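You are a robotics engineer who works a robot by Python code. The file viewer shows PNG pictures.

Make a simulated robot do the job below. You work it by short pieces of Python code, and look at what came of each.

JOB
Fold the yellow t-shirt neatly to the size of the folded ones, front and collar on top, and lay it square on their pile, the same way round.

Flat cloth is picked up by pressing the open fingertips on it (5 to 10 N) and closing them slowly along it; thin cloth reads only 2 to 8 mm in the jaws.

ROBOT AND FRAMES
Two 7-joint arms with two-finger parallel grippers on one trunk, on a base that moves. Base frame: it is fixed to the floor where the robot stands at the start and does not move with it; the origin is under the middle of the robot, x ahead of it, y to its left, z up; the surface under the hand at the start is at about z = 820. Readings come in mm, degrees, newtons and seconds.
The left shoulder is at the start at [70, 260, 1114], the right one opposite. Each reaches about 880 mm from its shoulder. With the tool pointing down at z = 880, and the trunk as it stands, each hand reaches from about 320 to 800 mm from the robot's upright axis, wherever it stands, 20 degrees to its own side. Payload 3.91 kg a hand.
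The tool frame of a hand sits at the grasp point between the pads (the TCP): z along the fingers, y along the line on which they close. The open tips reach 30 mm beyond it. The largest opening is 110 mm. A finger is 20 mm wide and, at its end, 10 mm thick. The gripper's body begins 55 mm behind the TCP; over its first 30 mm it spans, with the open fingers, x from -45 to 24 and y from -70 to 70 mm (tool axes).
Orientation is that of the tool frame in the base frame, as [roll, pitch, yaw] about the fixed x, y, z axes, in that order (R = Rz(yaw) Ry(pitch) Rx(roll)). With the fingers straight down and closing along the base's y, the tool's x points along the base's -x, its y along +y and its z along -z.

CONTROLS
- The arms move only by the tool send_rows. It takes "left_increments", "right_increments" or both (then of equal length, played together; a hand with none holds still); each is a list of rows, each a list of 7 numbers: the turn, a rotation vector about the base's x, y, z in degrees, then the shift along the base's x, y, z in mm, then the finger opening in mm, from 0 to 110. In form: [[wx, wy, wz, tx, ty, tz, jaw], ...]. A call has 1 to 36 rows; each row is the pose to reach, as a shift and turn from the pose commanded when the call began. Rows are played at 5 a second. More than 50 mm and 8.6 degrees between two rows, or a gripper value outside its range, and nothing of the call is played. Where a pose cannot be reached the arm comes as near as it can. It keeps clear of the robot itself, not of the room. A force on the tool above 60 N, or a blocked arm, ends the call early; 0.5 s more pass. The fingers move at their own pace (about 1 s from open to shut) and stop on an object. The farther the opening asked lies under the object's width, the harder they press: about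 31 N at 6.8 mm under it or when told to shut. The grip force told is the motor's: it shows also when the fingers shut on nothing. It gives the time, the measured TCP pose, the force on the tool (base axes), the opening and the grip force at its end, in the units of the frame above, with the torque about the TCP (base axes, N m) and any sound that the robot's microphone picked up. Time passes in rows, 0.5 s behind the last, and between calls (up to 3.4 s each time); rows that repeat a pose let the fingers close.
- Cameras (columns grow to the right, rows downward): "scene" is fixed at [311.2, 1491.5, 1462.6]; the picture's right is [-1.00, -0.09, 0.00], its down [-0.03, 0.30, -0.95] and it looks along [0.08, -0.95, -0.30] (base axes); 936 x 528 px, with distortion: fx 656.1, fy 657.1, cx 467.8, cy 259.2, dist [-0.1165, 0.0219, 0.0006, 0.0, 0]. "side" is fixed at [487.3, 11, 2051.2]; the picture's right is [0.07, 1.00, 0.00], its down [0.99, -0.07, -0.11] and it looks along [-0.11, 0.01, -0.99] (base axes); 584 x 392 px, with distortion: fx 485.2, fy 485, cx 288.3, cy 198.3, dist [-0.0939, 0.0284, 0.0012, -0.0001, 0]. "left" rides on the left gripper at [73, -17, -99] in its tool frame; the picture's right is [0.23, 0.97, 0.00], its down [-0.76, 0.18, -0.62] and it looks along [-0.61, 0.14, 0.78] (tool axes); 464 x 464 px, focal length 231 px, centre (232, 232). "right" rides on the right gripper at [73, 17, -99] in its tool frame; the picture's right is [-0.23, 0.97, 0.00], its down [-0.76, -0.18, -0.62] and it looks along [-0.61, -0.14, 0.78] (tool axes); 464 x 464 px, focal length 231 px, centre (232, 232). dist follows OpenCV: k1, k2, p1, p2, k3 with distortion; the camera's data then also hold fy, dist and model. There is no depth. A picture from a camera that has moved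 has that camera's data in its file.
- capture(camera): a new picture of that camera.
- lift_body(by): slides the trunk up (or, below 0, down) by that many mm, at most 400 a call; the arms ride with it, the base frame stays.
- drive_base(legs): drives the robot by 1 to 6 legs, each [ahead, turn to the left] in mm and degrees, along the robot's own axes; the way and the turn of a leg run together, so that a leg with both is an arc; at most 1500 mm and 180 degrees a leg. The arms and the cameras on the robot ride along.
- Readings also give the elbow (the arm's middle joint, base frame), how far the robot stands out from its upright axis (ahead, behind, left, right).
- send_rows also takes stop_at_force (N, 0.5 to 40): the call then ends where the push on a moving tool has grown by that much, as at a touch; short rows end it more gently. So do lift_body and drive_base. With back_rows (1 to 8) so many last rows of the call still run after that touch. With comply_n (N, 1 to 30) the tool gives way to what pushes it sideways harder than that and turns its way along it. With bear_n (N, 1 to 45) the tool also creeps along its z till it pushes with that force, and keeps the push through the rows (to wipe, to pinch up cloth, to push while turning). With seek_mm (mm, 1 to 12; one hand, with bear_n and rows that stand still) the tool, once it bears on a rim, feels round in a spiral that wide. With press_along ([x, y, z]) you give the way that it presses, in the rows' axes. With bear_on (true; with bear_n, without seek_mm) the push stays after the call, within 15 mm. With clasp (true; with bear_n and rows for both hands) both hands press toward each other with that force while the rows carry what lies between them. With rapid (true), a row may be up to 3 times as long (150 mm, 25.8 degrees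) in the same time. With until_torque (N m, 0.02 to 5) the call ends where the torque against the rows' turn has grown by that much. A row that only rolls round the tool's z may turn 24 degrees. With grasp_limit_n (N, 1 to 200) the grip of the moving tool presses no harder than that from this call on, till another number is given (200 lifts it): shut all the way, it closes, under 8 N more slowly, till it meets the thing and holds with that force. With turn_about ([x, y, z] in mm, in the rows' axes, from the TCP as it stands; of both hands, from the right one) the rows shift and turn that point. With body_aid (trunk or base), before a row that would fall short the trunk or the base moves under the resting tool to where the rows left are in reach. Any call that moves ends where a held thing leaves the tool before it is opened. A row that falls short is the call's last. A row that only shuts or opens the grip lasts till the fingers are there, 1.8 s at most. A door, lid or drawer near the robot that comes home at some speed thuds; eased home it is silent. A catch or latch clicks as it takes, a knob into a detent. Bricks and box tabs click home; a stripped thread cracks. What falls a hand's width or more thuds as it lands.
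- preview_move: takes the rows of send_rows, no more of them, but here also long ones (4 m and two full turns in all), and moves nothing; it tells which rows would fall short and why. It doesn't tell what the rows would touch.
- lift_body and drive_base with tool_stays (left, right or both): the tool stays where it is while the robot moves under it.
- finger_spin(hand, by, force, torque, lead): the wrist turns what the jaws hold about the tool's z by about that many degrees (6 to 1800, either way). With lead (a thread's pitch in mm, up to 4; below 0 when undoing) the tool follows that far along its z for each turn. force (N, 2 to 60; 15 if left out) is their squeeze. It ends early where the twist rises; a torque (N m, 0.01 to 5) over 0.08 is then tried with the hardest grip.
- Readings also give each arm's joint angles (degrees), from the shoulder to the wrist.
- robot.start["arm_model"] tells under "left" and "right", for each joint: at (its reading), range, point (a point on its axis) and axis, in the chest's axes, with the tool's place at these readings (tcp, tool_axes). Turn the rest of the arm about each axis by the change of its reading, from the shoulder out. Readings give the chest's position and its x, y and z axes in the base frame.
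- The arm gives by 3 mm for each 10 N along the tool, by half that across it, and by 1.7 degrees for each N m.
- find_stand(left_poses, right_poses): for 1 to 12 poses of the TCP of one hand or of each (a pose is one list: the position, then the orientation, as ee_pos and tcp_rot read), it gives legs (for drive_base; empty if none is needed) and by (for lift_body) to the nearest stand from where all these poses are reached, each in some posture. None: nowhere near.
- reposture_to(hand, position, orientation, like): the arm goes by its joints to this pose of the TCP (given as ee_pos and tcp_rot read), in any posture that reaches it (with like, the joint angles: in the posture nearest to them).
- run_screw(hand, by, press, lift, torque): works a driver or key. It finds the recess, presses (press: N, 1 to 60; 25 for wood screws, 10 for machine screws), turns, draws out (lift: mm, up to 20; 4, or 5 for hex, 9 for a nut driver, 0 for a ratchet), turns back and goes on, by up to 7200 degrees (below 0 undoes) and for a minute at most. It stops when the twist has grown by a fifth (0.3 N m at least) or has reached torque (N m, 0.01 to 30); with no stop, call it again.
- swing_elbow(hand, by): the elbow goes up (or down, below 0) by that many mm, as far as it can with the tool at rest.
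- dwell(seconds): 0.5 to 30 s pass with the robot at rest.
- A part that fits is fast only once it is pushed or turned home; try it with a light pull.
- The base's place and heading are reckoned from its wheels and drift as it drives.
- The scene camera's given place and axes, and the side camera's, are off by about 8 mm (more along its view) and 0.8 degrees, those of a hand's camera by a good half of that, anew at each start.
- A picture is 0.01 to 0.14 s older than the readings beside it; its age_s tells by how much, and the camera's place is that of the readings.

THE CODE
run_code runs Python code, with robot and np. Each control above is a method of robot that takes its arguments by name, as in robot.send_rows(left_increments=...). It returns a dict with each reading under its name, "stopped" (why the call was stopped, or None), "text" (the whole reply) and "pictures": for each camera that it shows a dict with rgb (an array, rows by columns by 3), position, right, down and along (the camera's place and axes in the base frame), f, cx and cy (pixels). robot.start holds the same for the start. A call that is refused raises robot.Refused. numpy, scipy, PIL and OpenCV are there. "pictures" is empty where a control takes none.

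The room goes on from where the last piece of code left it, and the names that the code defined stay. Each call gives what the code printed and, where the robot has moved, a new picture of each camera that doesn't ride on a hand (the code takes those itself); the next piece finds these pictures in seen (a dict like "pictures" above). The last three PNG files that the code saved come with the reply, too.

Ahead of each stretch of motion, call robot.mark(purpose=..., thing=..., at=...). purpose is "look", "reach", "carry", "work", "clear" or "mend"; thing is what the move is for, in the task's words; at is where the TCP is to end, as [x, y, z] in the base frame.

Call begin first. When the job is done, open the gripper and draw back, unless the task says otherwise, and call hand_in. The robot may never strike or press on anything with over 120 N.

Request:
begin()

```text
The code runs in /workdir/runs/start0.
time: 0.0
left_ee_pos: [562.2, 311.2, 1052.9]
left_tcp_rot: [180.0, -0.1, 180.0]
left_contact_force: [0.0, 0.0, 0.0]
left_moment: [0.0, 0.0, 0.0]
left_opening: 110.0
left_grasp_force: 0.2
left_joint angles: [128.4, 30.2, -121.0, 85.4, -83.7, 33.2, 138.0]
left_elbow: [347.0, 427.0, 1313.0]
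right_ee_pos: [299.1, -102.9, 1135.4]
right_tcp_rot: [-179.9, 0.0, -179.9]
right_contact_force: [0.0, 0.0, 0.0]
right_moment: [0.0, 0.0, 0.0]
right_opening: 110.0
right_grasp_force: 0.0
right_joint angles: [131.9, 18.2, -70.8, 130.2, -83.7, 50.4, -148.0]
right_elbow: [337.0, -351.0, 1368.0]
trunk travel left (down, up): [-624.0, 316.0]
robot x, y, heading: [-0.3, -1.2, -0.3]
stands out: [620.0, 280.0, 510.0, 430.0]
chest position: [0.2, 0.1, 1113.7]
chest axes: [[1.0, 0.0, -0.0002], [0.0, 1.0, -0.0001], [0.0002, 0.0001, 1.0]]
at 0 s; pictures: scene, side
```

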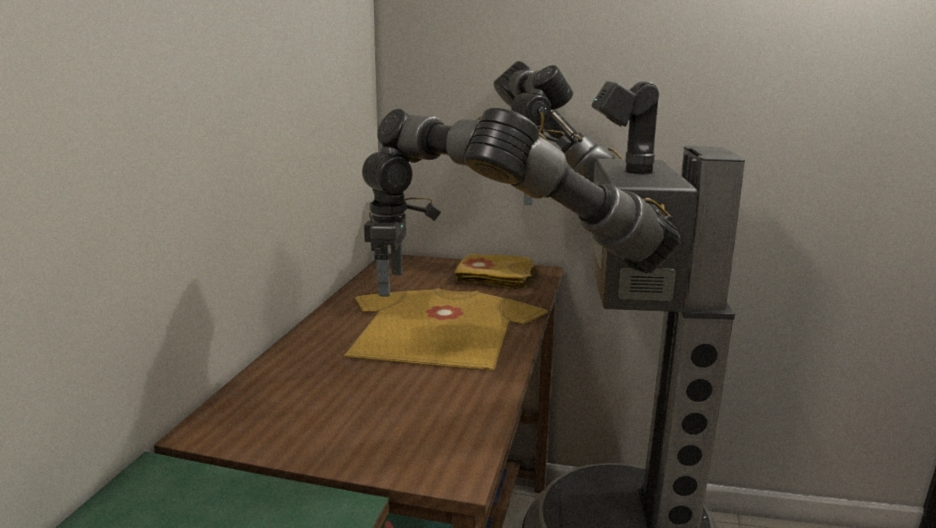

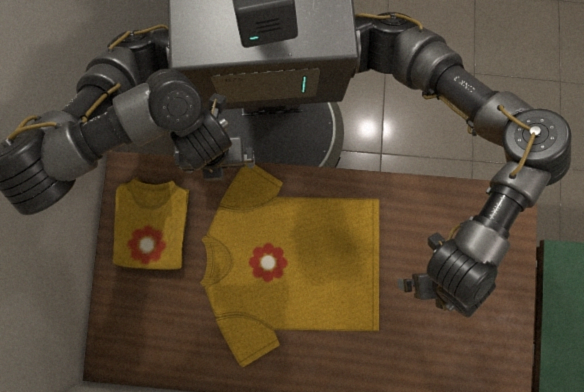

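```python
from PIL import Image
import cv2, json
print(robot.start.keys())
P=robot.start['pictures']
for k,v in P.items():
    print(k,{a:b for a,b in v.items() if a!='rgb'})
def save(p,name,s=1,crop=None):
    im=Image.fromarray(p['rgb'])
    if crop: im=im.crop(crop)
    if s!=1: im=im.resize((int(im.width*s),int(im.height*s)),Image.BICUBIC)
    im.save(name)
save(P['side'],'side0.png',3)
l=robot.capture(camera='left'); r=robot.capture(camera='right')
print(l.keys())
L0=l['pictures']['left']; R0=r['pictures']['right']
save(L0,'l0.png',2); save(R0,'r0.png',2)
print({a:b for a,b in L0.items() if a!='rgb'})
print(robot.start['arm_model'])
```

```text
dict_keys(['stopped', 'text', 'time', 'left_ee_pos', 'left_tcp_rot', 'left_contact_force', 'left_moment', 'left_opening', 'left_grasp_force', 'left_joint angles', 'left_elbow', 'right_ee_pos', 'right_tcp_rot', 'right_contact_force', 'right_moment', 'right_opening', 'right_grasp_force', 'right_joint angles', 'right_elbow', 'trunk travel left (down, up)', 'robot x, y, heading', 'stands out', 'chest position', 'chest axes', 'pictures', 'arm_model'])
scene {'position': array([ 311.2, 1491.5, 1462.6]), 'right': array([-0.9964, -0.085 ,  0.    ]), 'down': array([-0.0252,  0.2957, -0.9549]), 'along': array([ 0.0812, -0.9515, -0.2968]), 'f': 656.1, 'cx': 467.8, 'cy': 259.2, 'fy': 657.1, 'dist': array([-0.1165,  0.0219,  0.0006,  0.    ,  0.    ]), 'model': 'radial', 'age_s': 0.028}
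right {'position': array([ 226.2,  -86.2, 1233.8]), 'right': array([ 0.2248,  0.9744, -0.0013]), 'down': array([ 0.7625, -0.175 ,  0.6229]), 'along': array([ 0.6068, -0.141 , -0.7823]), 'f': 230.7, 'cx': 232.0, 'cy': 232.0, 'age_s': 0.03}
left {'position': array([ 488.8,  294.5, 1152.3]), 'right': array([-2.285e-01,  9.736e-01,  4.000e-04]), 'down': array([0.7634, 0.179 , 0.6207]), 'along': array([ 0.6042,  0.1421, -0.7841]), 'f': 230.7, 'cx': 232.0, 'cy': 232.0, 'age_s': 0.026}
side {'position': array([ 487.3,   11. , 2051.2]), 'right': array([0.0711, 0.9975, 0.    ]), 'down': array([ 0.9912, -0.0706, -0.1116]), 'along': array([-0.1113,  0.0079, -0.9938]), 'f': 485.2, 'cx': 288.3, 'cy': 198.3, 'fy': 485.0, 'dist': array([-0.0939,  0.0284,  0.0012, -0.0001,  0.    ]), 'model': 'radial', 'age_s': 0.029}
dict_keys(['stopped', 'text', 'taken', 'pictures'])
{'position': array([ 488.8,  294.5, 1152.3]), 'right': array([-2.285e-01,  9.736e-01,  4.000e-04]), 'down': array([0.7634, 0.179 , 0.6207]), 'along': array([ 0.6042,  0.1421, -0.7841]), 'f': 230.7, 'cx': 232.0, 'cy': 232.0, 'age_s': 0.026}
{'left': {'at': [128.39, 30.17, -121.04, 85.37, -83.68, 33.19, 137.99], 'range': [[-66.0, 170.0], [-23.0, 147.0], [-147.0, 147.0], [2.0, 144.0], [-84.0, 84.0], [-115.0, 115.0], [-172.0, 172.0]], 'point': [[69.8, 187.7, 0.1], [69.8, 260.1, 0.1], [146.7, 317.1, 61.1], [346.6, 427.3, 199.1], [530.7, 282.7, 194.4], [562.2, 311.1, 129.5], [562.1, 311.1, 74.5]], 'axis': [[0.0, -1.0, -0.0001], [-0.6211, -0.0001, 0.7837], [-0.6775, -0.5025, -0.537], [0.3291, 0.4459, -0.8324], [-0.6222, -0.5607, -0.5463], [-0.6698, 0.7426, 0.0007], [0.0014, 0.0003, 1.0]], 'slides': [False, False, False, False, False, False, False], 'tcp': [561.9, 311.1, -60.5], 'tool_axes': [[-1.0, -0.0007, 0.0014], [-0.0007, 1.0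, -0.0003], [-0.0014, -0.0003, -1.0]]}, 'right': {'at': [131.95, 18.25, -70.78, 130.2, -83.66, 50.4, -148.01], 'range': [[-66.0, 170.0], [-23.0, 147.0], [-147.0, 147.0], [2.0, 144.0], [-84.0, 84.0], [-115.0, 115.0], [-172.0, 172.0]], 'point': [[69.8, -187.9, 0.1], [69.8, -260.2, 0.1], [150.0, -295.8, 72.1], [337.0, -350.9, 254.1], [248.0, -134.5, 261.3], [298.6, -102.8, 211.9], [298.6, -102.9, 156.9]], 'axis': [[0.0, -1.0, -0.0001], [0.6686, 0.0001, -0.7436], [0.7062, -0.3132, 0.6349], [-0.708, -0.3127, 0.6332], [0.5393, 0.3395, 0.7706], [-0.5314, 0.8471, -0.0013], [0.0008, -0.0011, -1.0]], 'slides': [False, False, False, False, False, False, False], 'tcp': [298.8, -103.1, 21.9], 'tool_axes': [[-1.0, -0.002, -0.0008], [-0.002, 1.0, -0.0011], [0.0008, -0.0011, -1.0]]}}
at 0 s; pictures: side0.png, l0.png, r0.png
```

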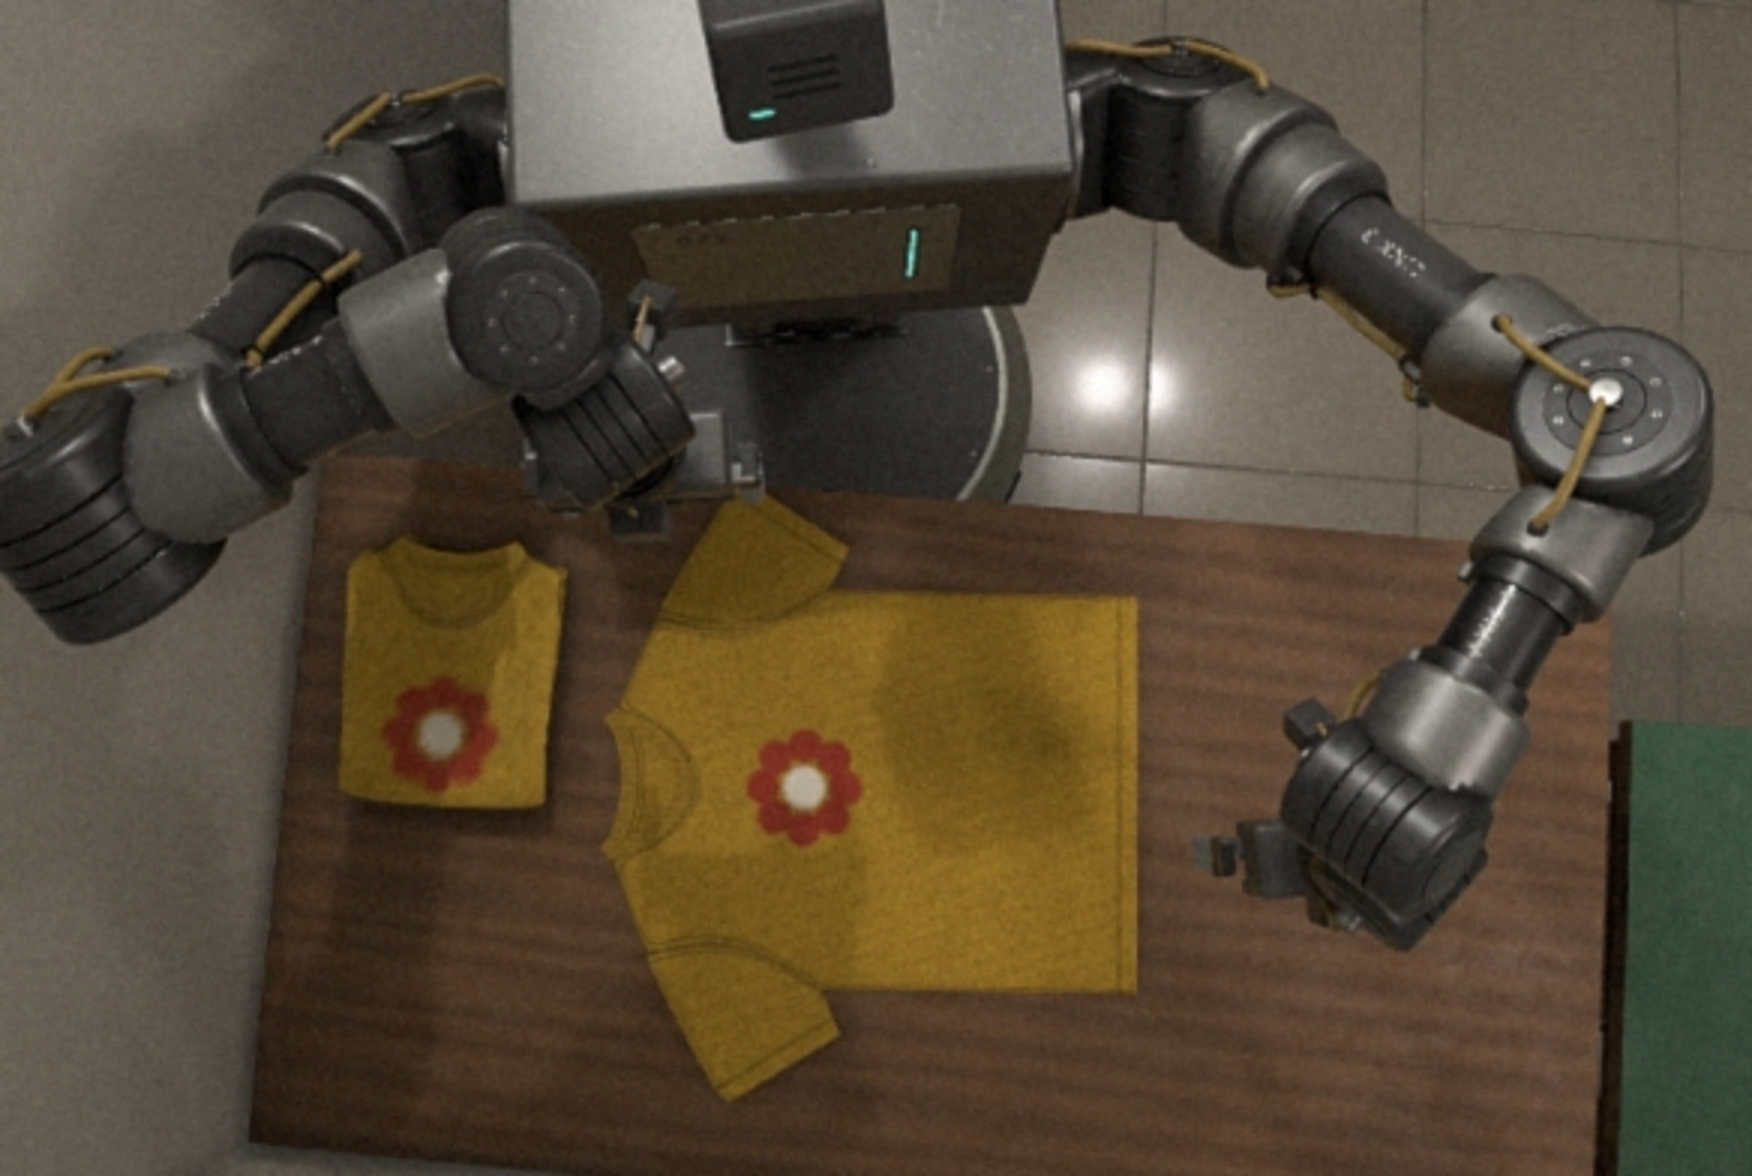

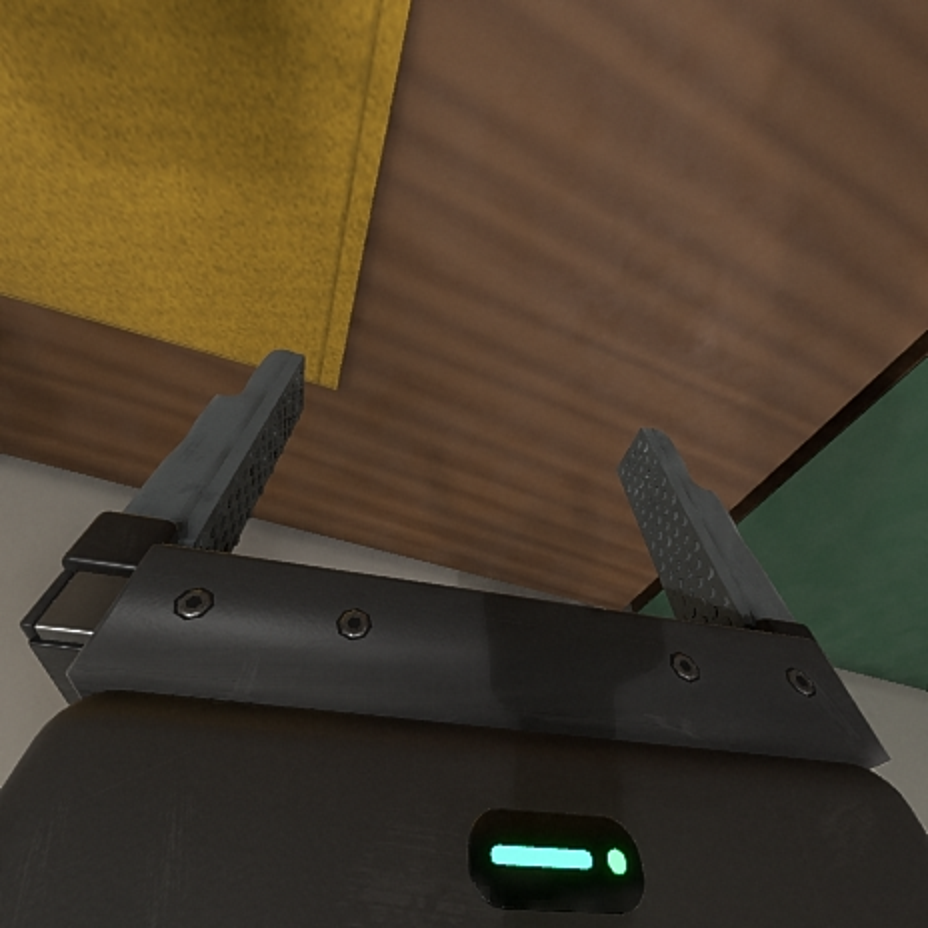

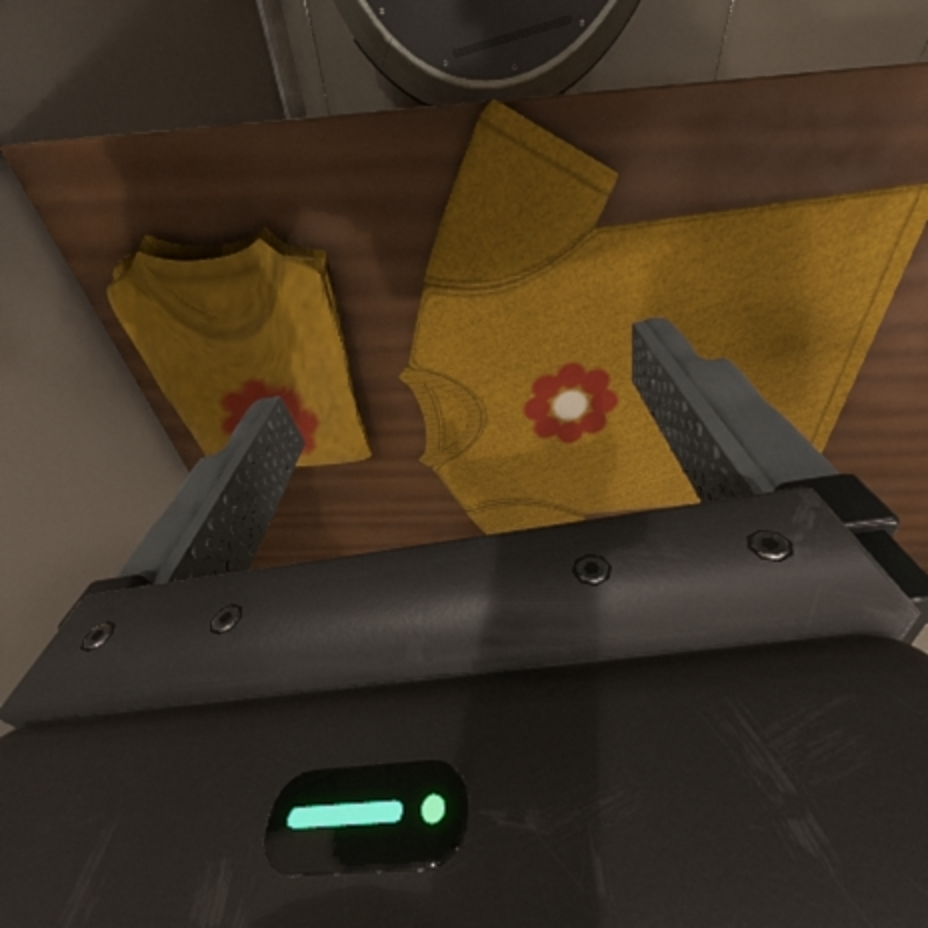

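```python
def ray(p,u,v):
    fx=p['f']; fy=p.get('fy',fx)
    K=np.array([[fx,0,p['cx']],[0,fy,p['cy']],[0,0,1.]])
    d=p.get('dist',np.zeros(5))
    xy=cv2.undistortPoints(np.array([[[u,v]]],float),K,np.array(d,float))[0,0]
    r=xy[0]*p['right']+xy[1]*p['down']+p['along']
    return r/np.linalg.norm(r)
def bp(p,u,v,z=820):
    r=ray(p,u,v); t=(z-p['position'][2])/r[2]
    return p['position']+t*r
def proj(p,X):
    X=np.asarray(X,float); D=X-p['position']
    z=D@p['along']; x=(D@p['right'])/z; y=(D@p['down'])/z
    d=p.get('dist',np.zeros(5)); r2=x*x+y*y
    k=1+d[0]*r2+d[1]*r2*r2
    xd=x*k+2*d[2]*x*y+d[3]*(r2+2*x*x); yd=y*k+d[2]*(r2+2*y*y)+2*d[3]*x*y
    return np.stack([p['f']*xd+p['cx'],p.get('fy',p['f'])*yd+p['cy']],-1), z
def ortho(p,z=820,xr=(220,860),yr=(-560,340),s=1.5,name=None,grid=50):
    # rows: x (down), cols: y (right)
    xs=np.arange(xr[0],xr[1],1/s); ys=np.arange(yr[0],yr[1],1/s)
    XX,YY=np.meshgrid(xs,ys,indexing='ij')
    uv,zz=proj(p,np.stack([XX,YY,np.full_like(XX,z)],-1))
    uv[zz<=0]=-10
    im=cv2.remap(np.ascontiguousarray(p['rgb']),uv[...,0].astype(np.float32),uv[...,1].astype(np.float32),cv2.INTER_CUBIC)
    im=np.clip(im.astype(float)*1.4,0,255).astype(np.uint8)
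    if grid:
        ov=im.copy()
        for x in range(int(np.ceil(xr[0]/grid))*grid,xr[1],grid):
            r=int((x-xr[0])*s); cv2.line(ov,(0,r),(im.shape[1],r),(255,255,255),1)
        for y in range(int(np.ceil(yr[0]/grid))*grid,yr[1],grid):
            c=int((y-yr[0])*s); cv2.line(ov,(c,0),(c,im.shape[0]),(255,255,255),1)
        im=cv2.addWeighted(im,0.75,ov,0.25,0)
        for x in range(int(np.ceil(xr[0]/grid))*grid,xr[1],grid):
            cv2.putText(im,str(x),(2,int((x-xr[0])*s)-2),0,0.45,(0,255,255),1)
        for y in range(int(np.ceil(yr[0]/grid))*grid,yr[1],grid):
            cv2.putText(im,str(y),(int((y-yr[0])*s)+2,12),0,0.45,(0,255,255),1)
    if name: Image.fromarray(im).save(name)
    return im
ortho(P['side'],name='o_side.png'); ortho(R0,name='o_r.png')
save(P['scene'],'sc.png',5,(330,230,590,380))
```

```text
at 0 s; pictures: o_side.png, o_r.png, sc.png
```

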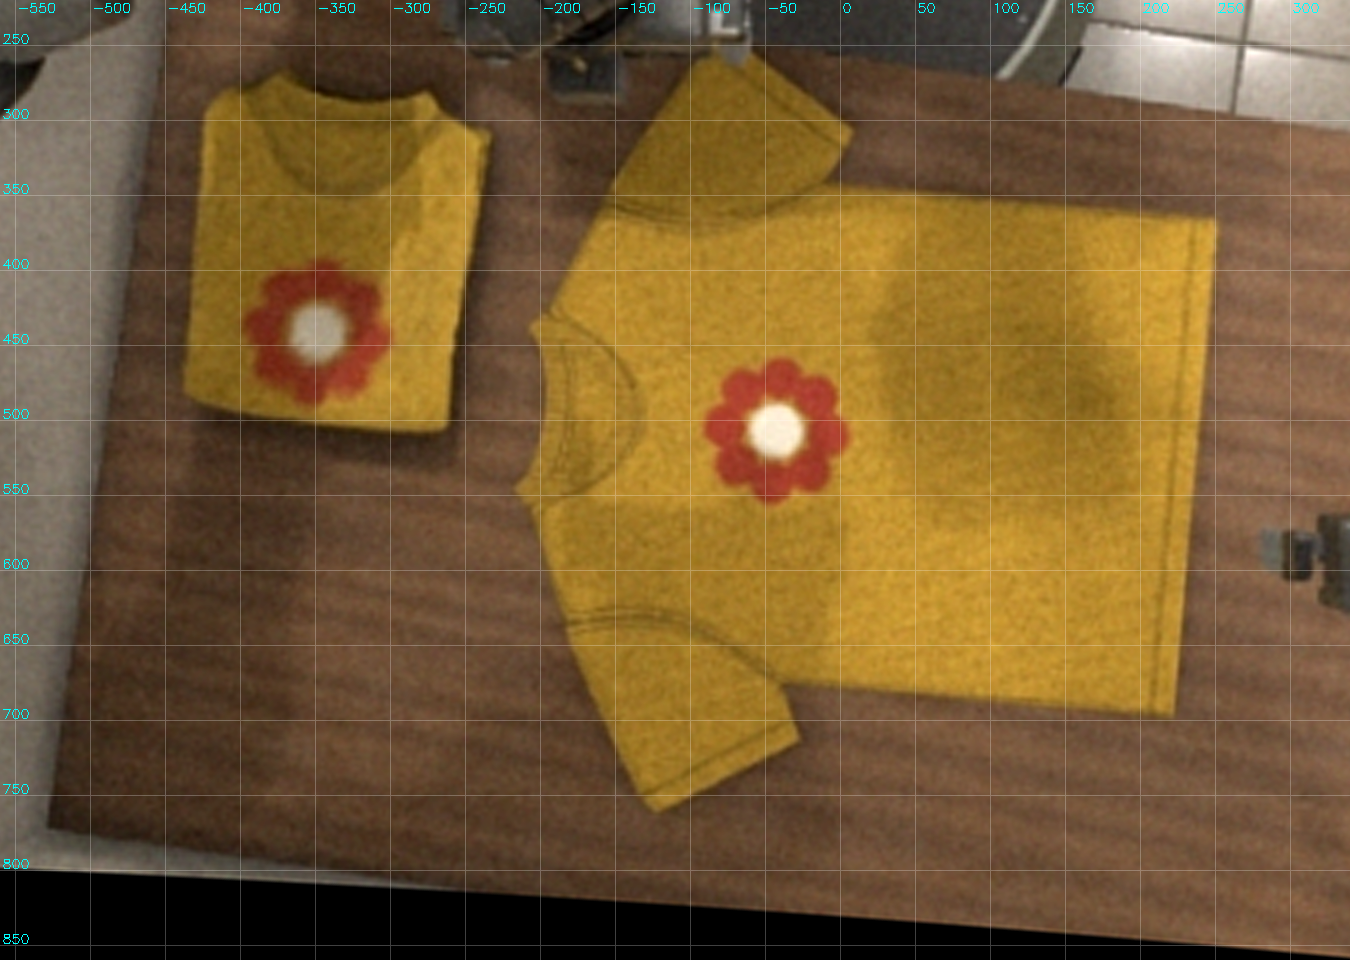

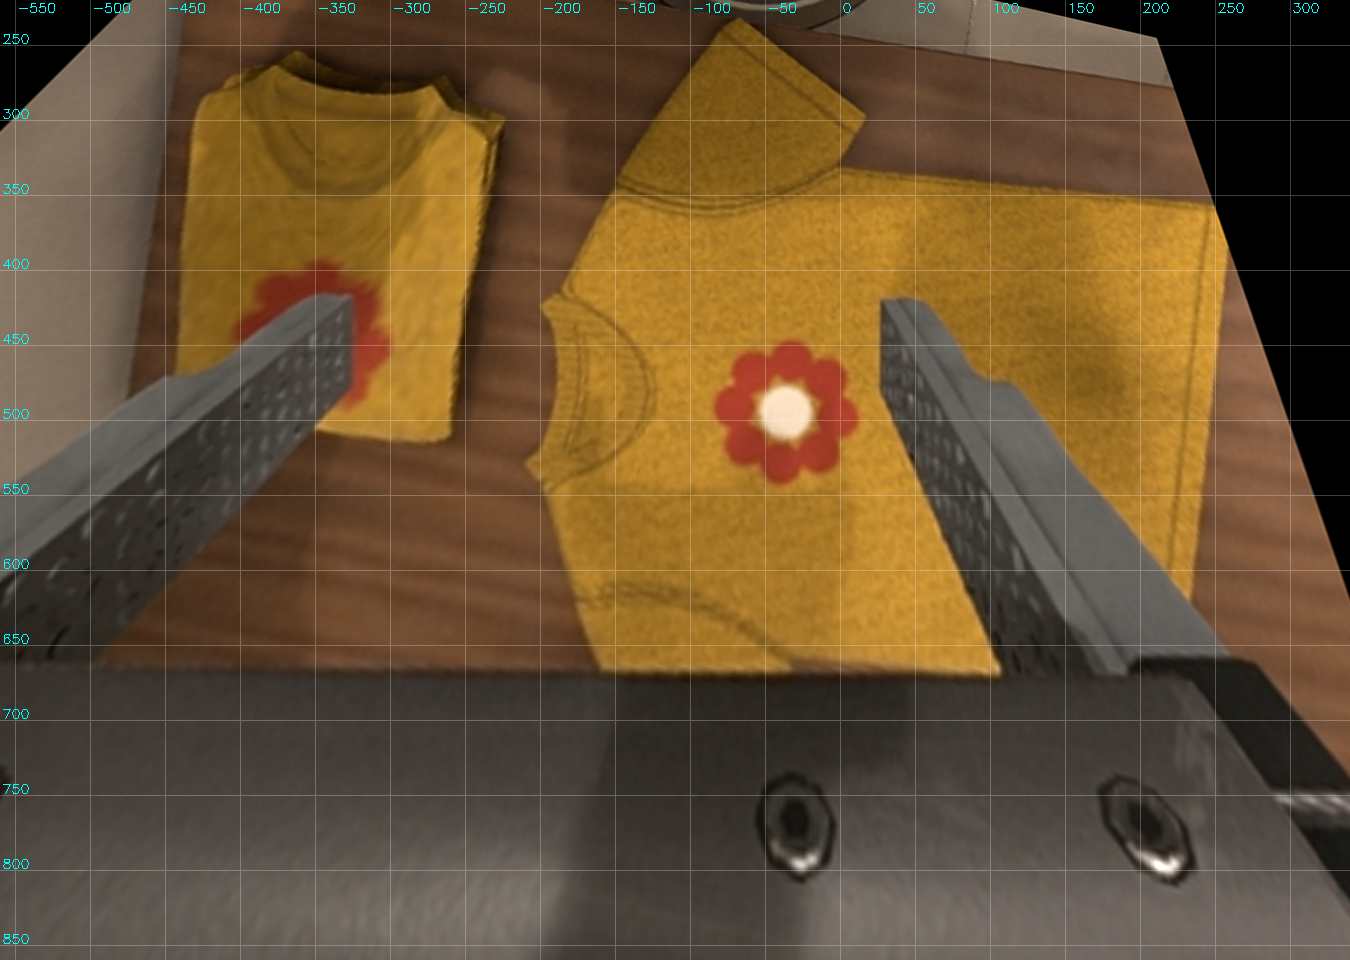

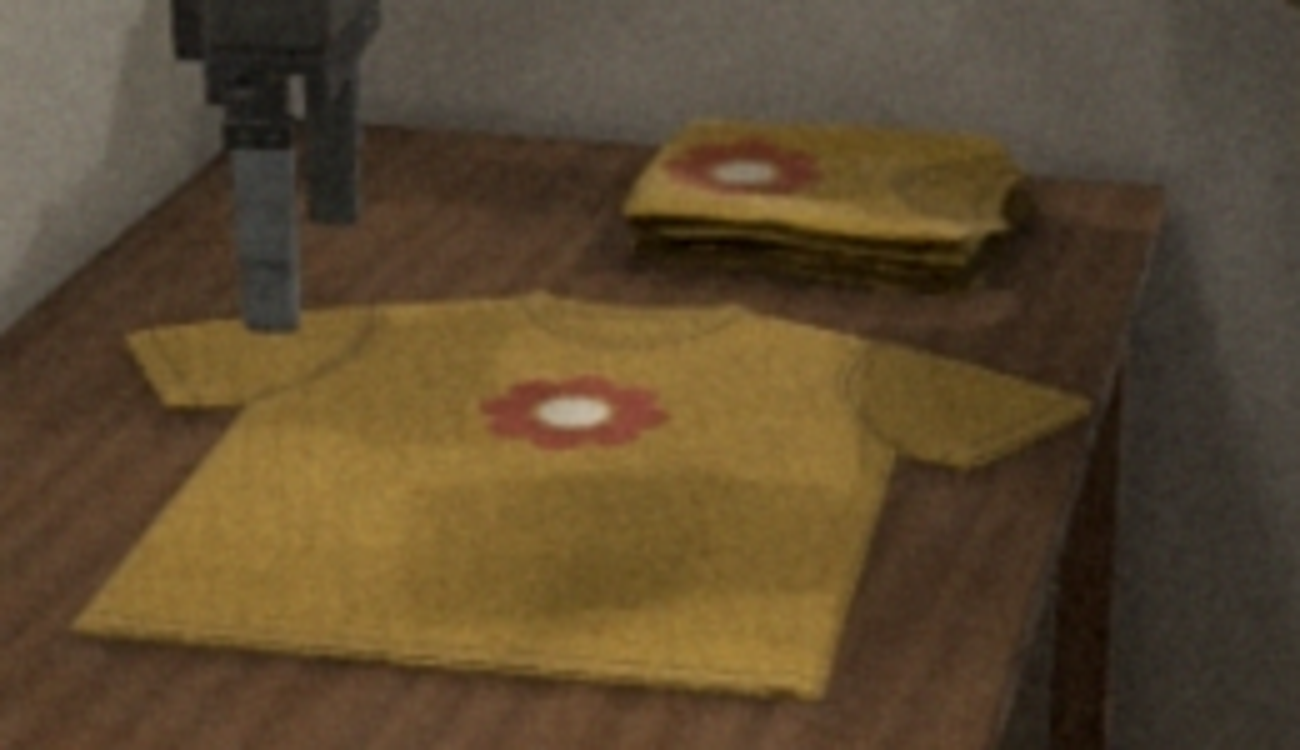

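```python
def avgcap(cam,n=4):
    ps=[robot.capture(camera=cam)['pictures'][cam] for i in range(n)]
    p=dict(ps[0]); p['rgb']=np.mean([q['rgb'].astype(float) for q in ps],0).round().astype(np.uint8); return p
S0=avgcap('side',6); C0=avgcap('scene',6); R0=avgcap('right',3); L0=avgcap('left',3)
def zoom(p,name,crop,s,g=1.5,step=10):
    im=p['rgb'][crop[1]:crop[3],crop[0]:crop[2]].astype(float)*g
    im=cv2.resize(np.clip(im,0,255).astype(np.uint8),None,fx=s,fy=s,interpolation=cv2.INTER_CUBIC)
    if step:
        for u in range(int(np.ceil(crop[0]/step))*step,crop[2],step):
            c=int((u-crop[0]+.5)*s); cv2.line(im,(c,0),(c,6),(0,255,255),1); cv2.putText(im,str(u),(c-10,18),0,0.35,(0,255,255),1)
        for v in range(int(np.ceil(crop[1]/step))*step,crop[3],step):
            c=int((v-crop[1]+.5)*s); cv2.line(im,(0,c),(6,c),(0,255,255),1); cv2.putText(im,str(v),(8,c+4),0,0.35,(0,255,255),1)
    Image.fromarray(im).save(name)
zoom(C0,'a.png',(440,240,570,305),10,1.8)
zoom(R0,'b.png',(30,90,270,260),6,1.8)
zoom(S0,'c.png',(80,140,400,392),4,1.6)
```

```text
at 0 s; pictures: a.png, b.png, c.png
```

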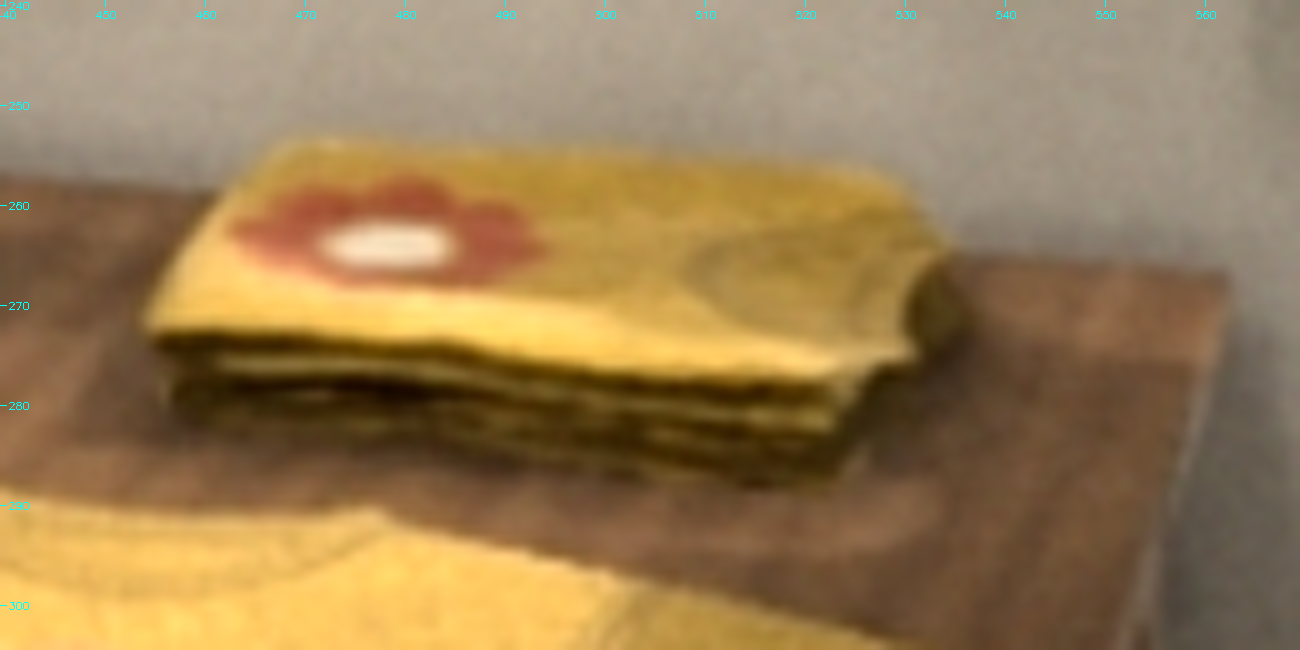

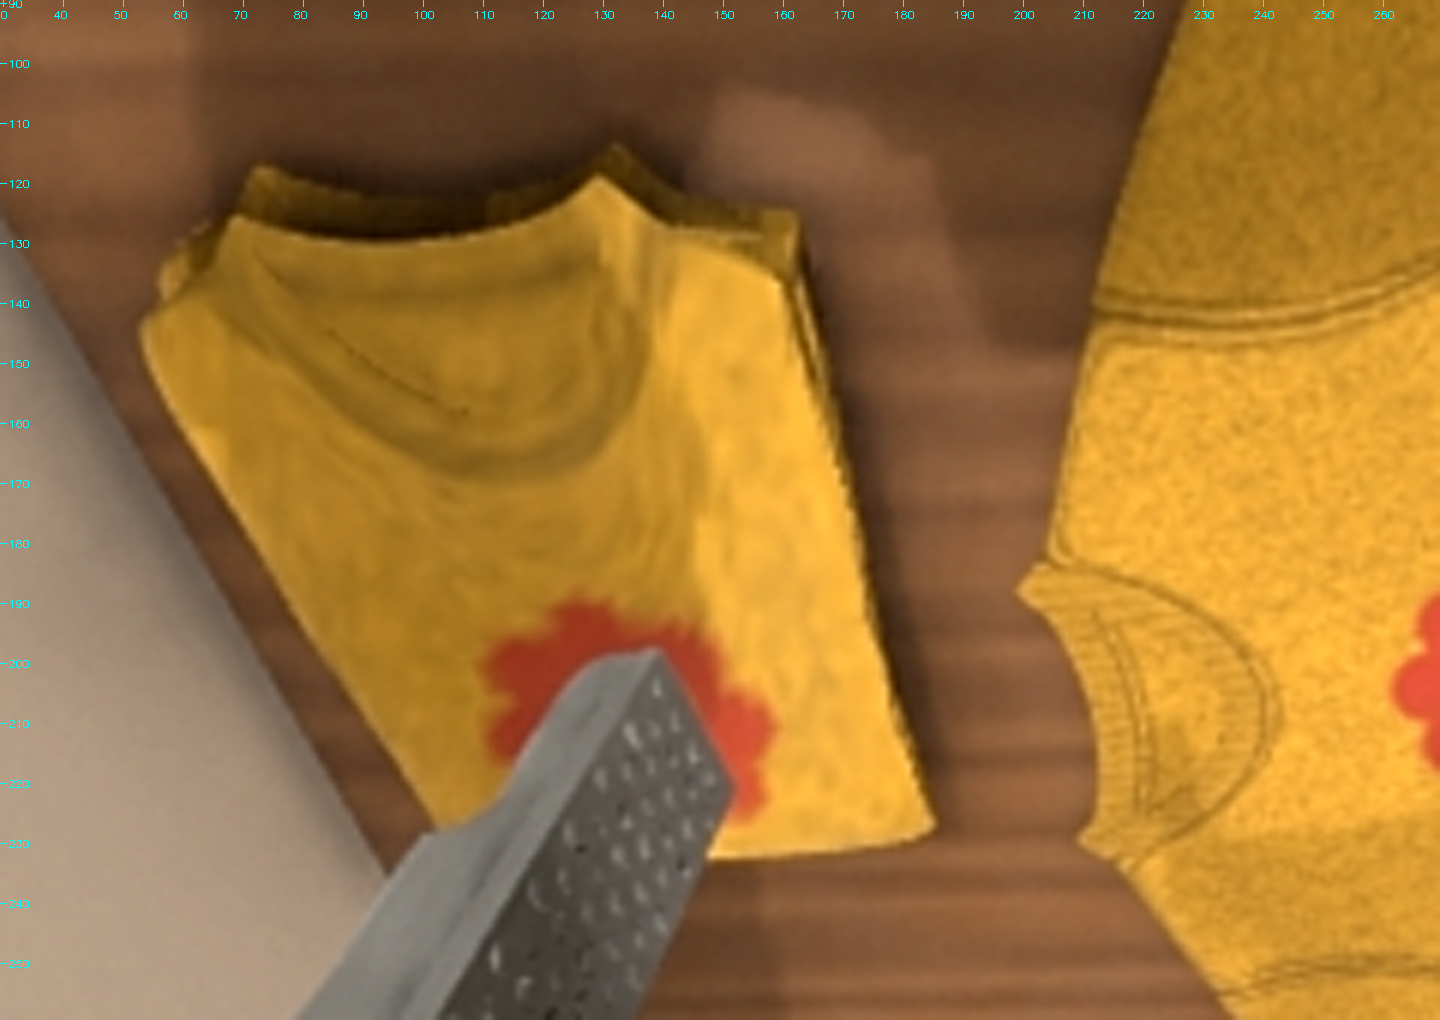

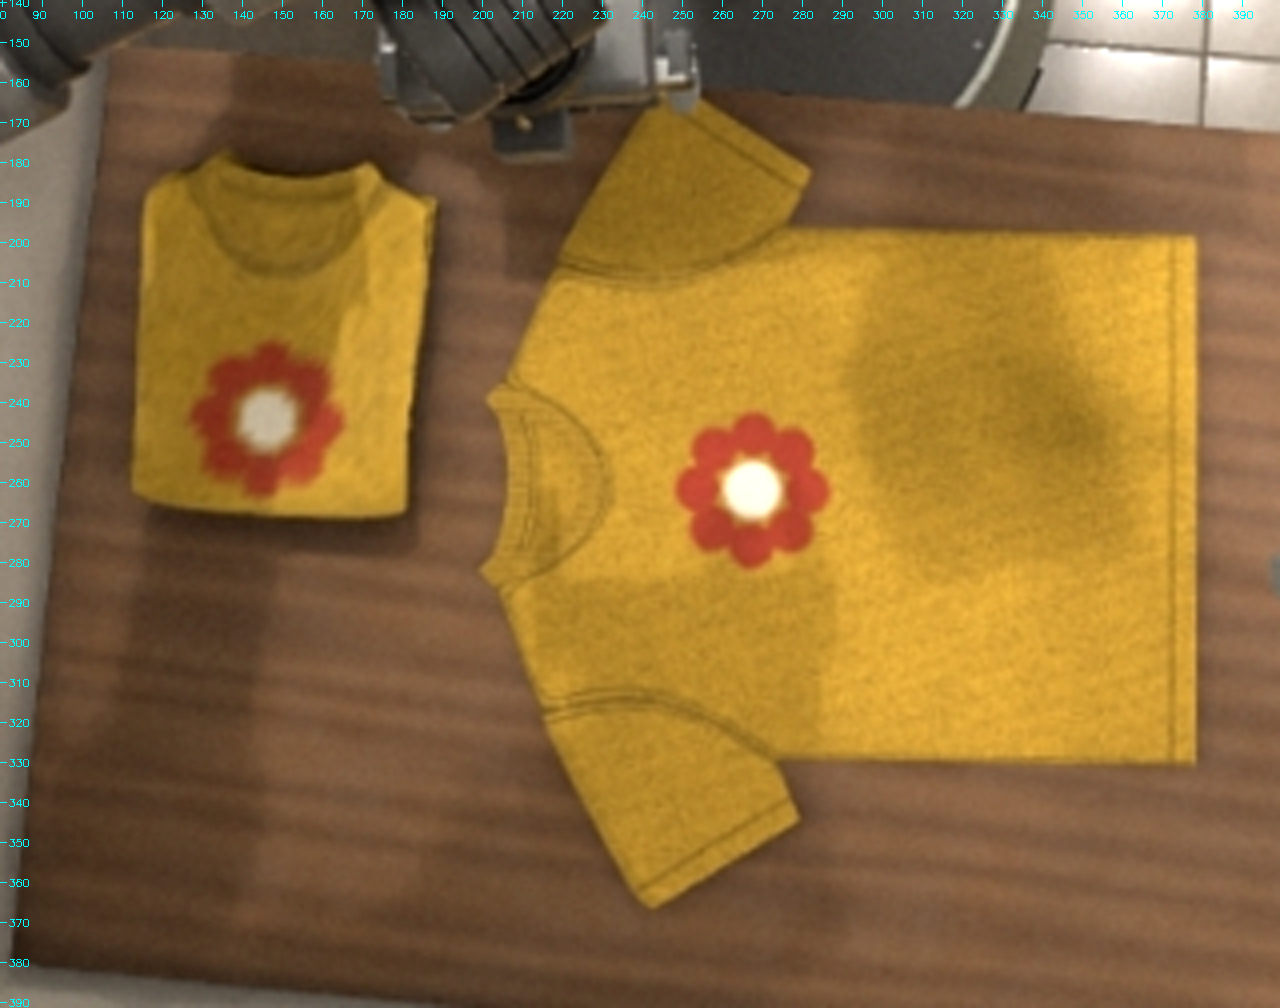

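```python
zoom(C0,'a.png',(335,265,565,380),6,1.8)
zoom(R0,'b.png',(180,30,464,280),5,1.8)
zoom(L0,'c.png',(100,140,360,280),5,1.8)
```

```text
at 0 s; pictures: a.png, b.png, c.png
```

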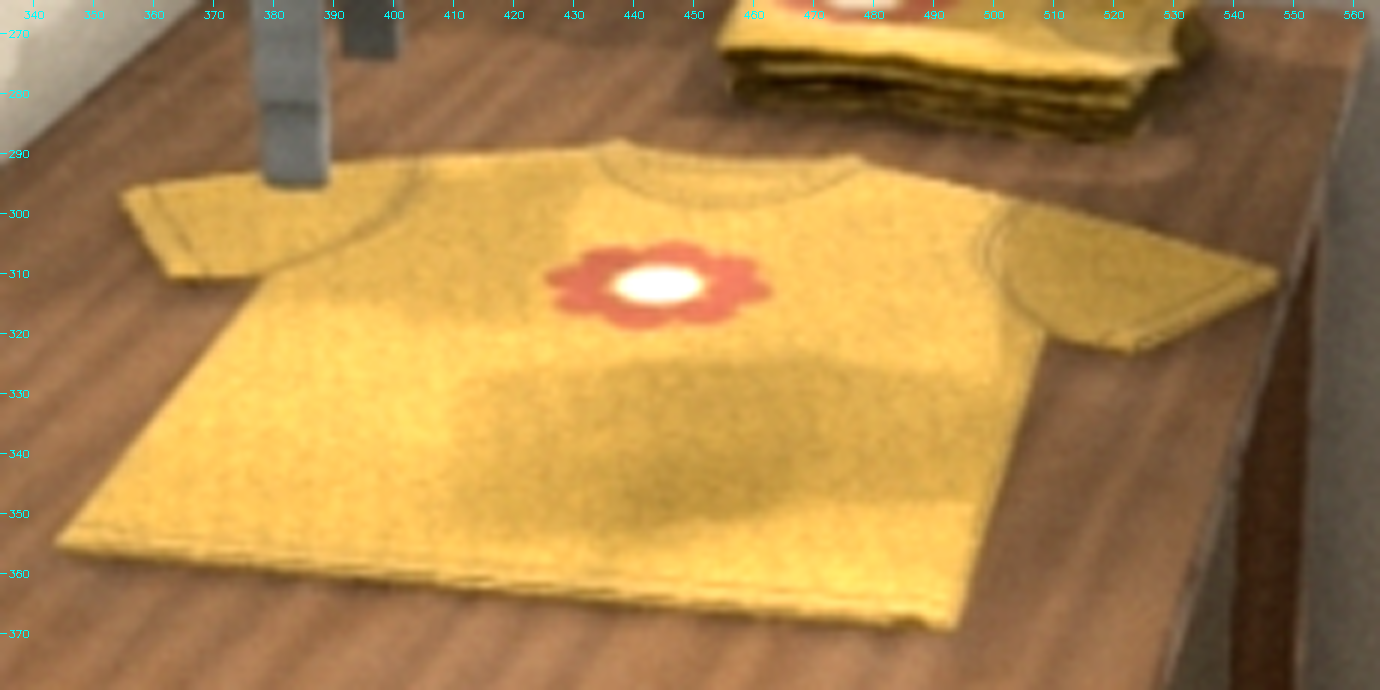

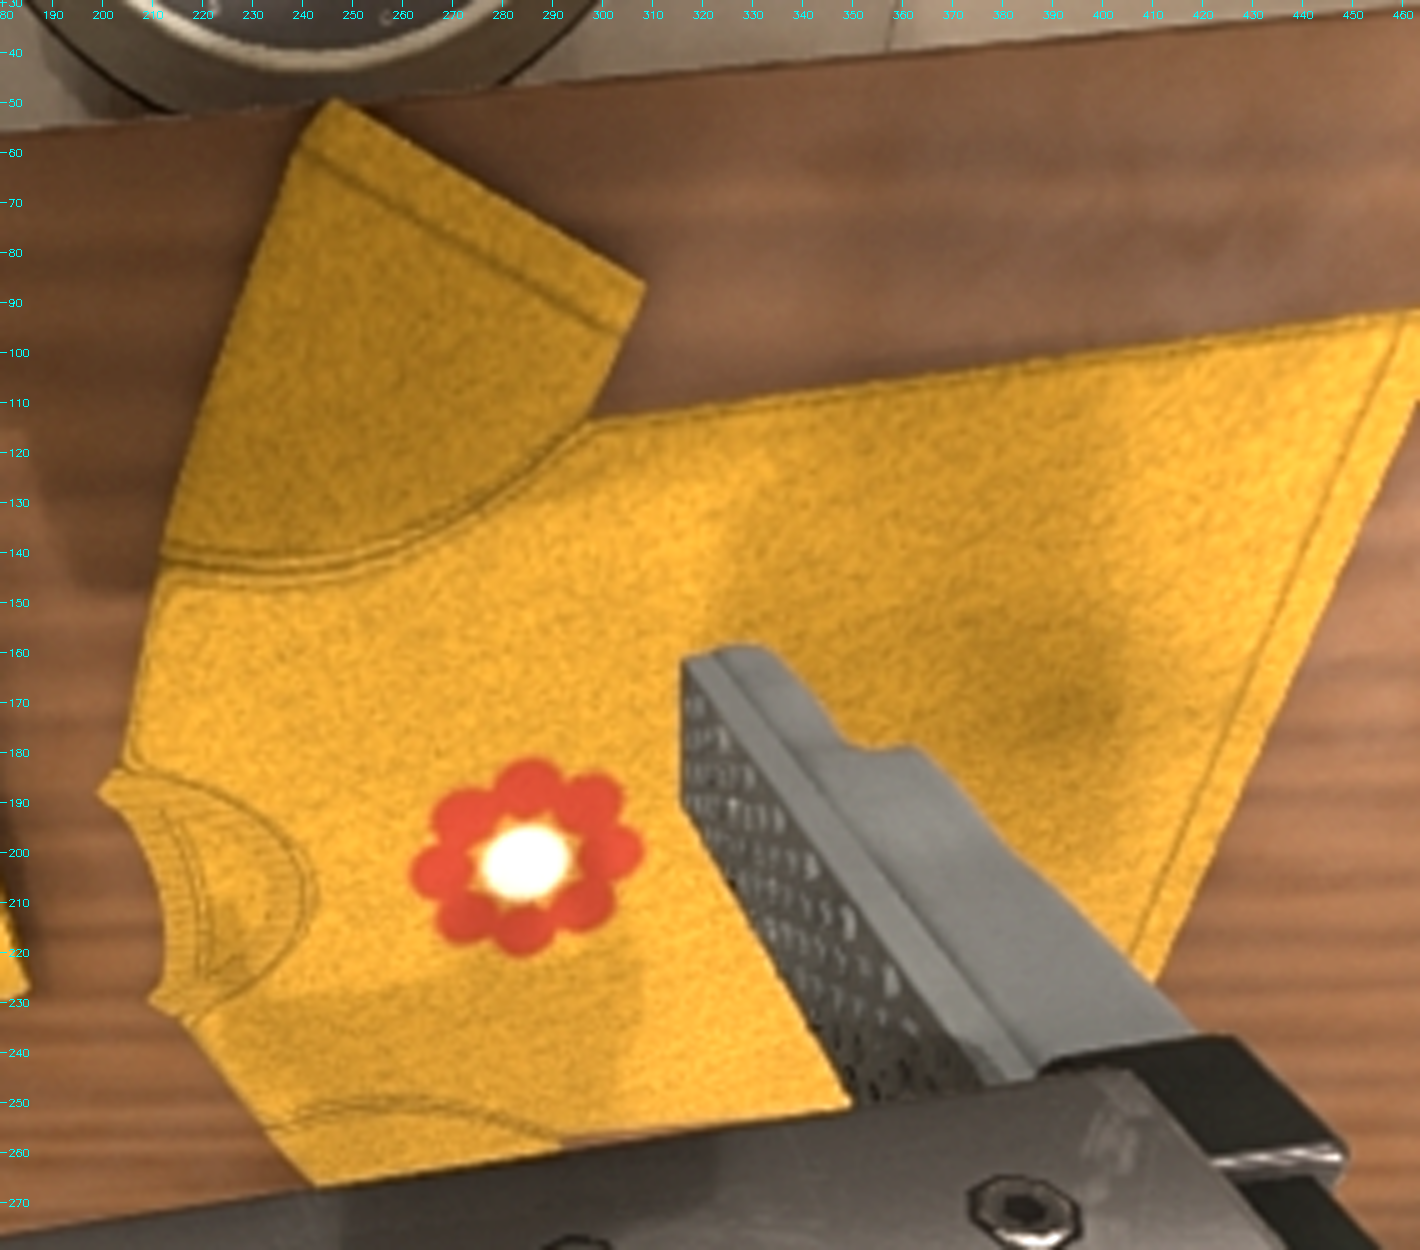

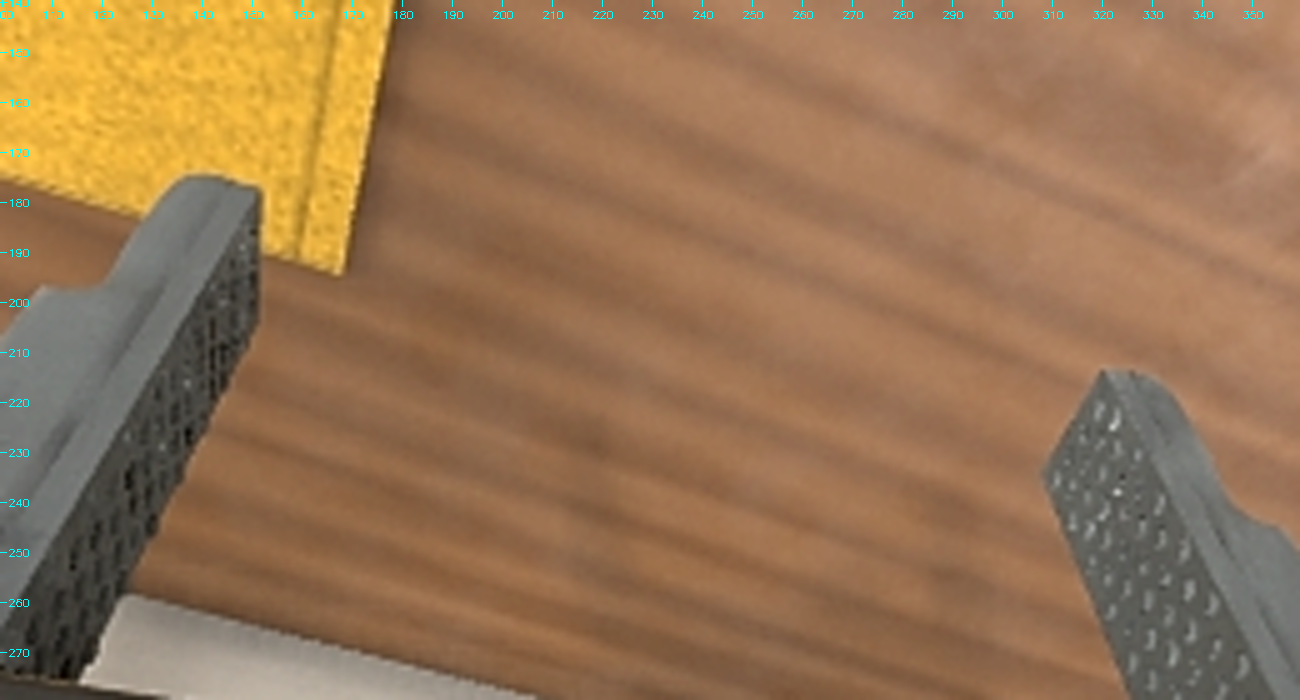

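```python
from scipy.spatial.transform import Rotation as Rot
from scipy.optimize import least_squares
def zp(o,s,X,Y): return (o[0]+X/s-.5,o[1]+Y/s-.5)
def Rm(rpy): return Rot.from_euler('xyz',rpy,degrees=True).as_matrix()
st=robot.start
R0['toolR']=Rm(st['right_tcp_rot']); L0['toolR']=Rm(st['left_tcp_rot'])
R0['cam']='right';L0['cam']='left';S0['cam']='side';C0['cam']='scene'
CAL={k:np.zeros(6) for k in ['side','scene','left','right']}
def corr(p,c=None):
    c=CAL[p['cam']] if c is None else c
    B=np.stack([p['right'],p['down'],p['along']],1)
    B2=B@Rot.from_rotvec(np.radians(c[3:])).as_matrix()
    q=dict(p); q['position']=p['position']+B@c[:3]; q['right'],q['down'],q['along']=B2.T
    return q
obs=[]
def add(p,o,s,d):
    for k,(X,Y) in d.items(): obs.append((p,k,np.array(zp(o,s,X,Y))))
add(S0,(80,140),4,dict(hemN=(1197,237),hemF=(1197,764),slN=(812,172),slF=(801,820),tipF=(652,910),colN=(485,399),colF=(479,571),fl=(753,490),pfl=(268,418),pcolL=(371,163),pcolR=(227,151),pFL=(408,513),tNR=(107,50),tFR=(12,966),pitN=(789,227),pitF=(779,760)))
add(C0,(335,265),6,dict(hemN=(957,628),hemF=(54,545),slN=(1135,352),slF=(168,277),tipF=(119,194),tipN=(1281,275),colN=(857,156),colF=(622,140),fl=(658,285),pitN=(1047,330),pitF=(266,277)))
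add(C0,(440,240),10,dict(pfl=(388,245),pcolL=(918,353),pFL=(143,325),tNR=(1230,272)))
add(R0,(180,30),5,dict(slN=(647,285),tipN=(334,97),colN=(96,792),colF=(147,1000),fl=(526,862),pitN=(591,419)))
add(R0,(30,90),6,dict(pcolL=(598,175),pcolR=(233,213),pFL=(937,828)))
add(L0,(100,140),5,dict(hemF=(343,276)))
# fingertip inner corners in the hand cameras (tool frame, known)
ftip=[(L0,[10,-55,30],zp((100,140),5,262,187)),(L0,[-10,-55,30],zp((100,140),5,260,320)),(L0,[10,55,30],zp((100,140),5,1103,370)),(L0,[-10,55,30],zp((100,140),5,1042,475)),
      (R0,[10,55,30],zp((180,30),5,681,660)),(R0,[-10,55,30],zp((180,30),5,681,802)),(R0,[10,-55,30],zp((30,90),6,660,648)),(R0,[-10,-55,30],zp((30,90),6,735,790))]
L0['tcp']=np.array(st['left_ee_pos']);R0['tcp']=np.array(st['right_ee_pos'])
for p,t,uv in ftip: print(p['cam'],t,np.round(proj(p,p['tcp']+p['toolR']@np.array(t))[0]-uv,1))
known=[(p,p['tcp']+p['toolR']@np.array(t,float),np.array(uv),1.0) for p,t,uv in ftip]
# left outer fingertip in scene
known.append((C0,L0['tcp']+L0['toolR']@np.array([0,62,30.]),np.array(zp((335,265),6,296,187)),1.0))
flat=['hemN','hemF','slN','slF','tipF','tipN','colN','colF','fl','pitN','pitF']
def bundle(ztab=(820,4)):
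    names=sorted({k for _,k,_ in obs})
    X0=[]
    for n in names:
        p,_,uv=[o for o in obs if o[1]==n][0]; X0.append(bp(p,*uv,z=822))
    cams=list(CAL)
    def un(x): return {c:x[6*i:6*i+6] for i,c in enumerate(cams)},{n:x[25+3*i:28+3*i] for i,n in enumerate(names)},x[24]
    def res(x):
        C,X,zt=un(x); r=[]
        for p,n,uv in obs: r+=list((proj(corr(p,C[p['cam']]),X[n])[0]-uv)/0.5)
        for p,Xk,uv,s in known: r+=list((proj(corr(p,C[p['cam']]),Xk)[0]-uv)/s)
        for c in cams:
            k=1 if c in('side','scene') else .55
            r+=list(C[c]/(k*np.array([5,5,8,.5,.5,.5])))
        for n in names:
            if n in flat: r.append((X[n][2]-zt-3)/1.)
            if n[0]=='t' and n[1]!='i': r.append((X[n][2]-zt)/1.)
        r.append((zt-ztab[0])/ztab[1])
        return np.array(r)
    s=least_squares(res,np.r_[np.zeros(24),820,np.ravel(X0)],loss='soft_l1')
    C,X,zt=un(s.x); CAL.update(C); print('cost',s.cost,'zt',zt)
    for c in C: print(c,np.round(C[c],2))
    return X
X=bundle()
for n in X: print(n,np.round(X[n],1))
```

```text
left [10, -55, 30] [ -8.9 -11.6]
left [-10, -55, 30] [-8.4 -8.6]
left [10, 55, 30] [ -3.  -10.9]
left [-10, 55, 30] [-3.7 -8. ]
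right [10, 55, 30] [5.5 3.2]
right [-10, 55, 30] [5.3 4.7]
right [10, -55, 30] [6.2 4.5]
right [-10, -55, 30] [6.7 5. ]
cost 18.378089412035557 zt 819.0591506496794
side [ 1.84 -0.71  3.14  0.41  0.34  0.2 ]
scene [-1.4   0.42  4.9  -0.77  0.13 -0.23]
left [-3.42 -5.87 -4.2  -0.1  -0.09 -0.22]
right [ 3.45  1.84  0.61 -0.29  0.15 -0.37]
colF [ 535.1 -207.3  821.5]
colN [ 427.7 -197.3  821.8]
fl [497.7 -32.8 822.2]
hemF [687.4 230.3 821.9]
hemN [358.8 261.4 821.7]
pFL [ 495.2 -243.2  855.1]
pcolL [ 278.1 -256.7  851.2]
pcolR [ 264.5 -343.2  866.1]
pfl [ 432.  -327.2  854.2]
pitF [664.8 -28.6 821.7]
pitN [334.    1.  822.5]
slF [703.5 -18.  822.5]
slN [299.7  18.9 822.4]
tFR [ 760.8 -517.4  819.1]
tNR [ 182.  -434.3  818.7]
tipF [ 750.2 -113.8  822.1]
tipN [235.7 -65.7 822.5]
at 0 s; pictures: none, as the robot has not moved
```

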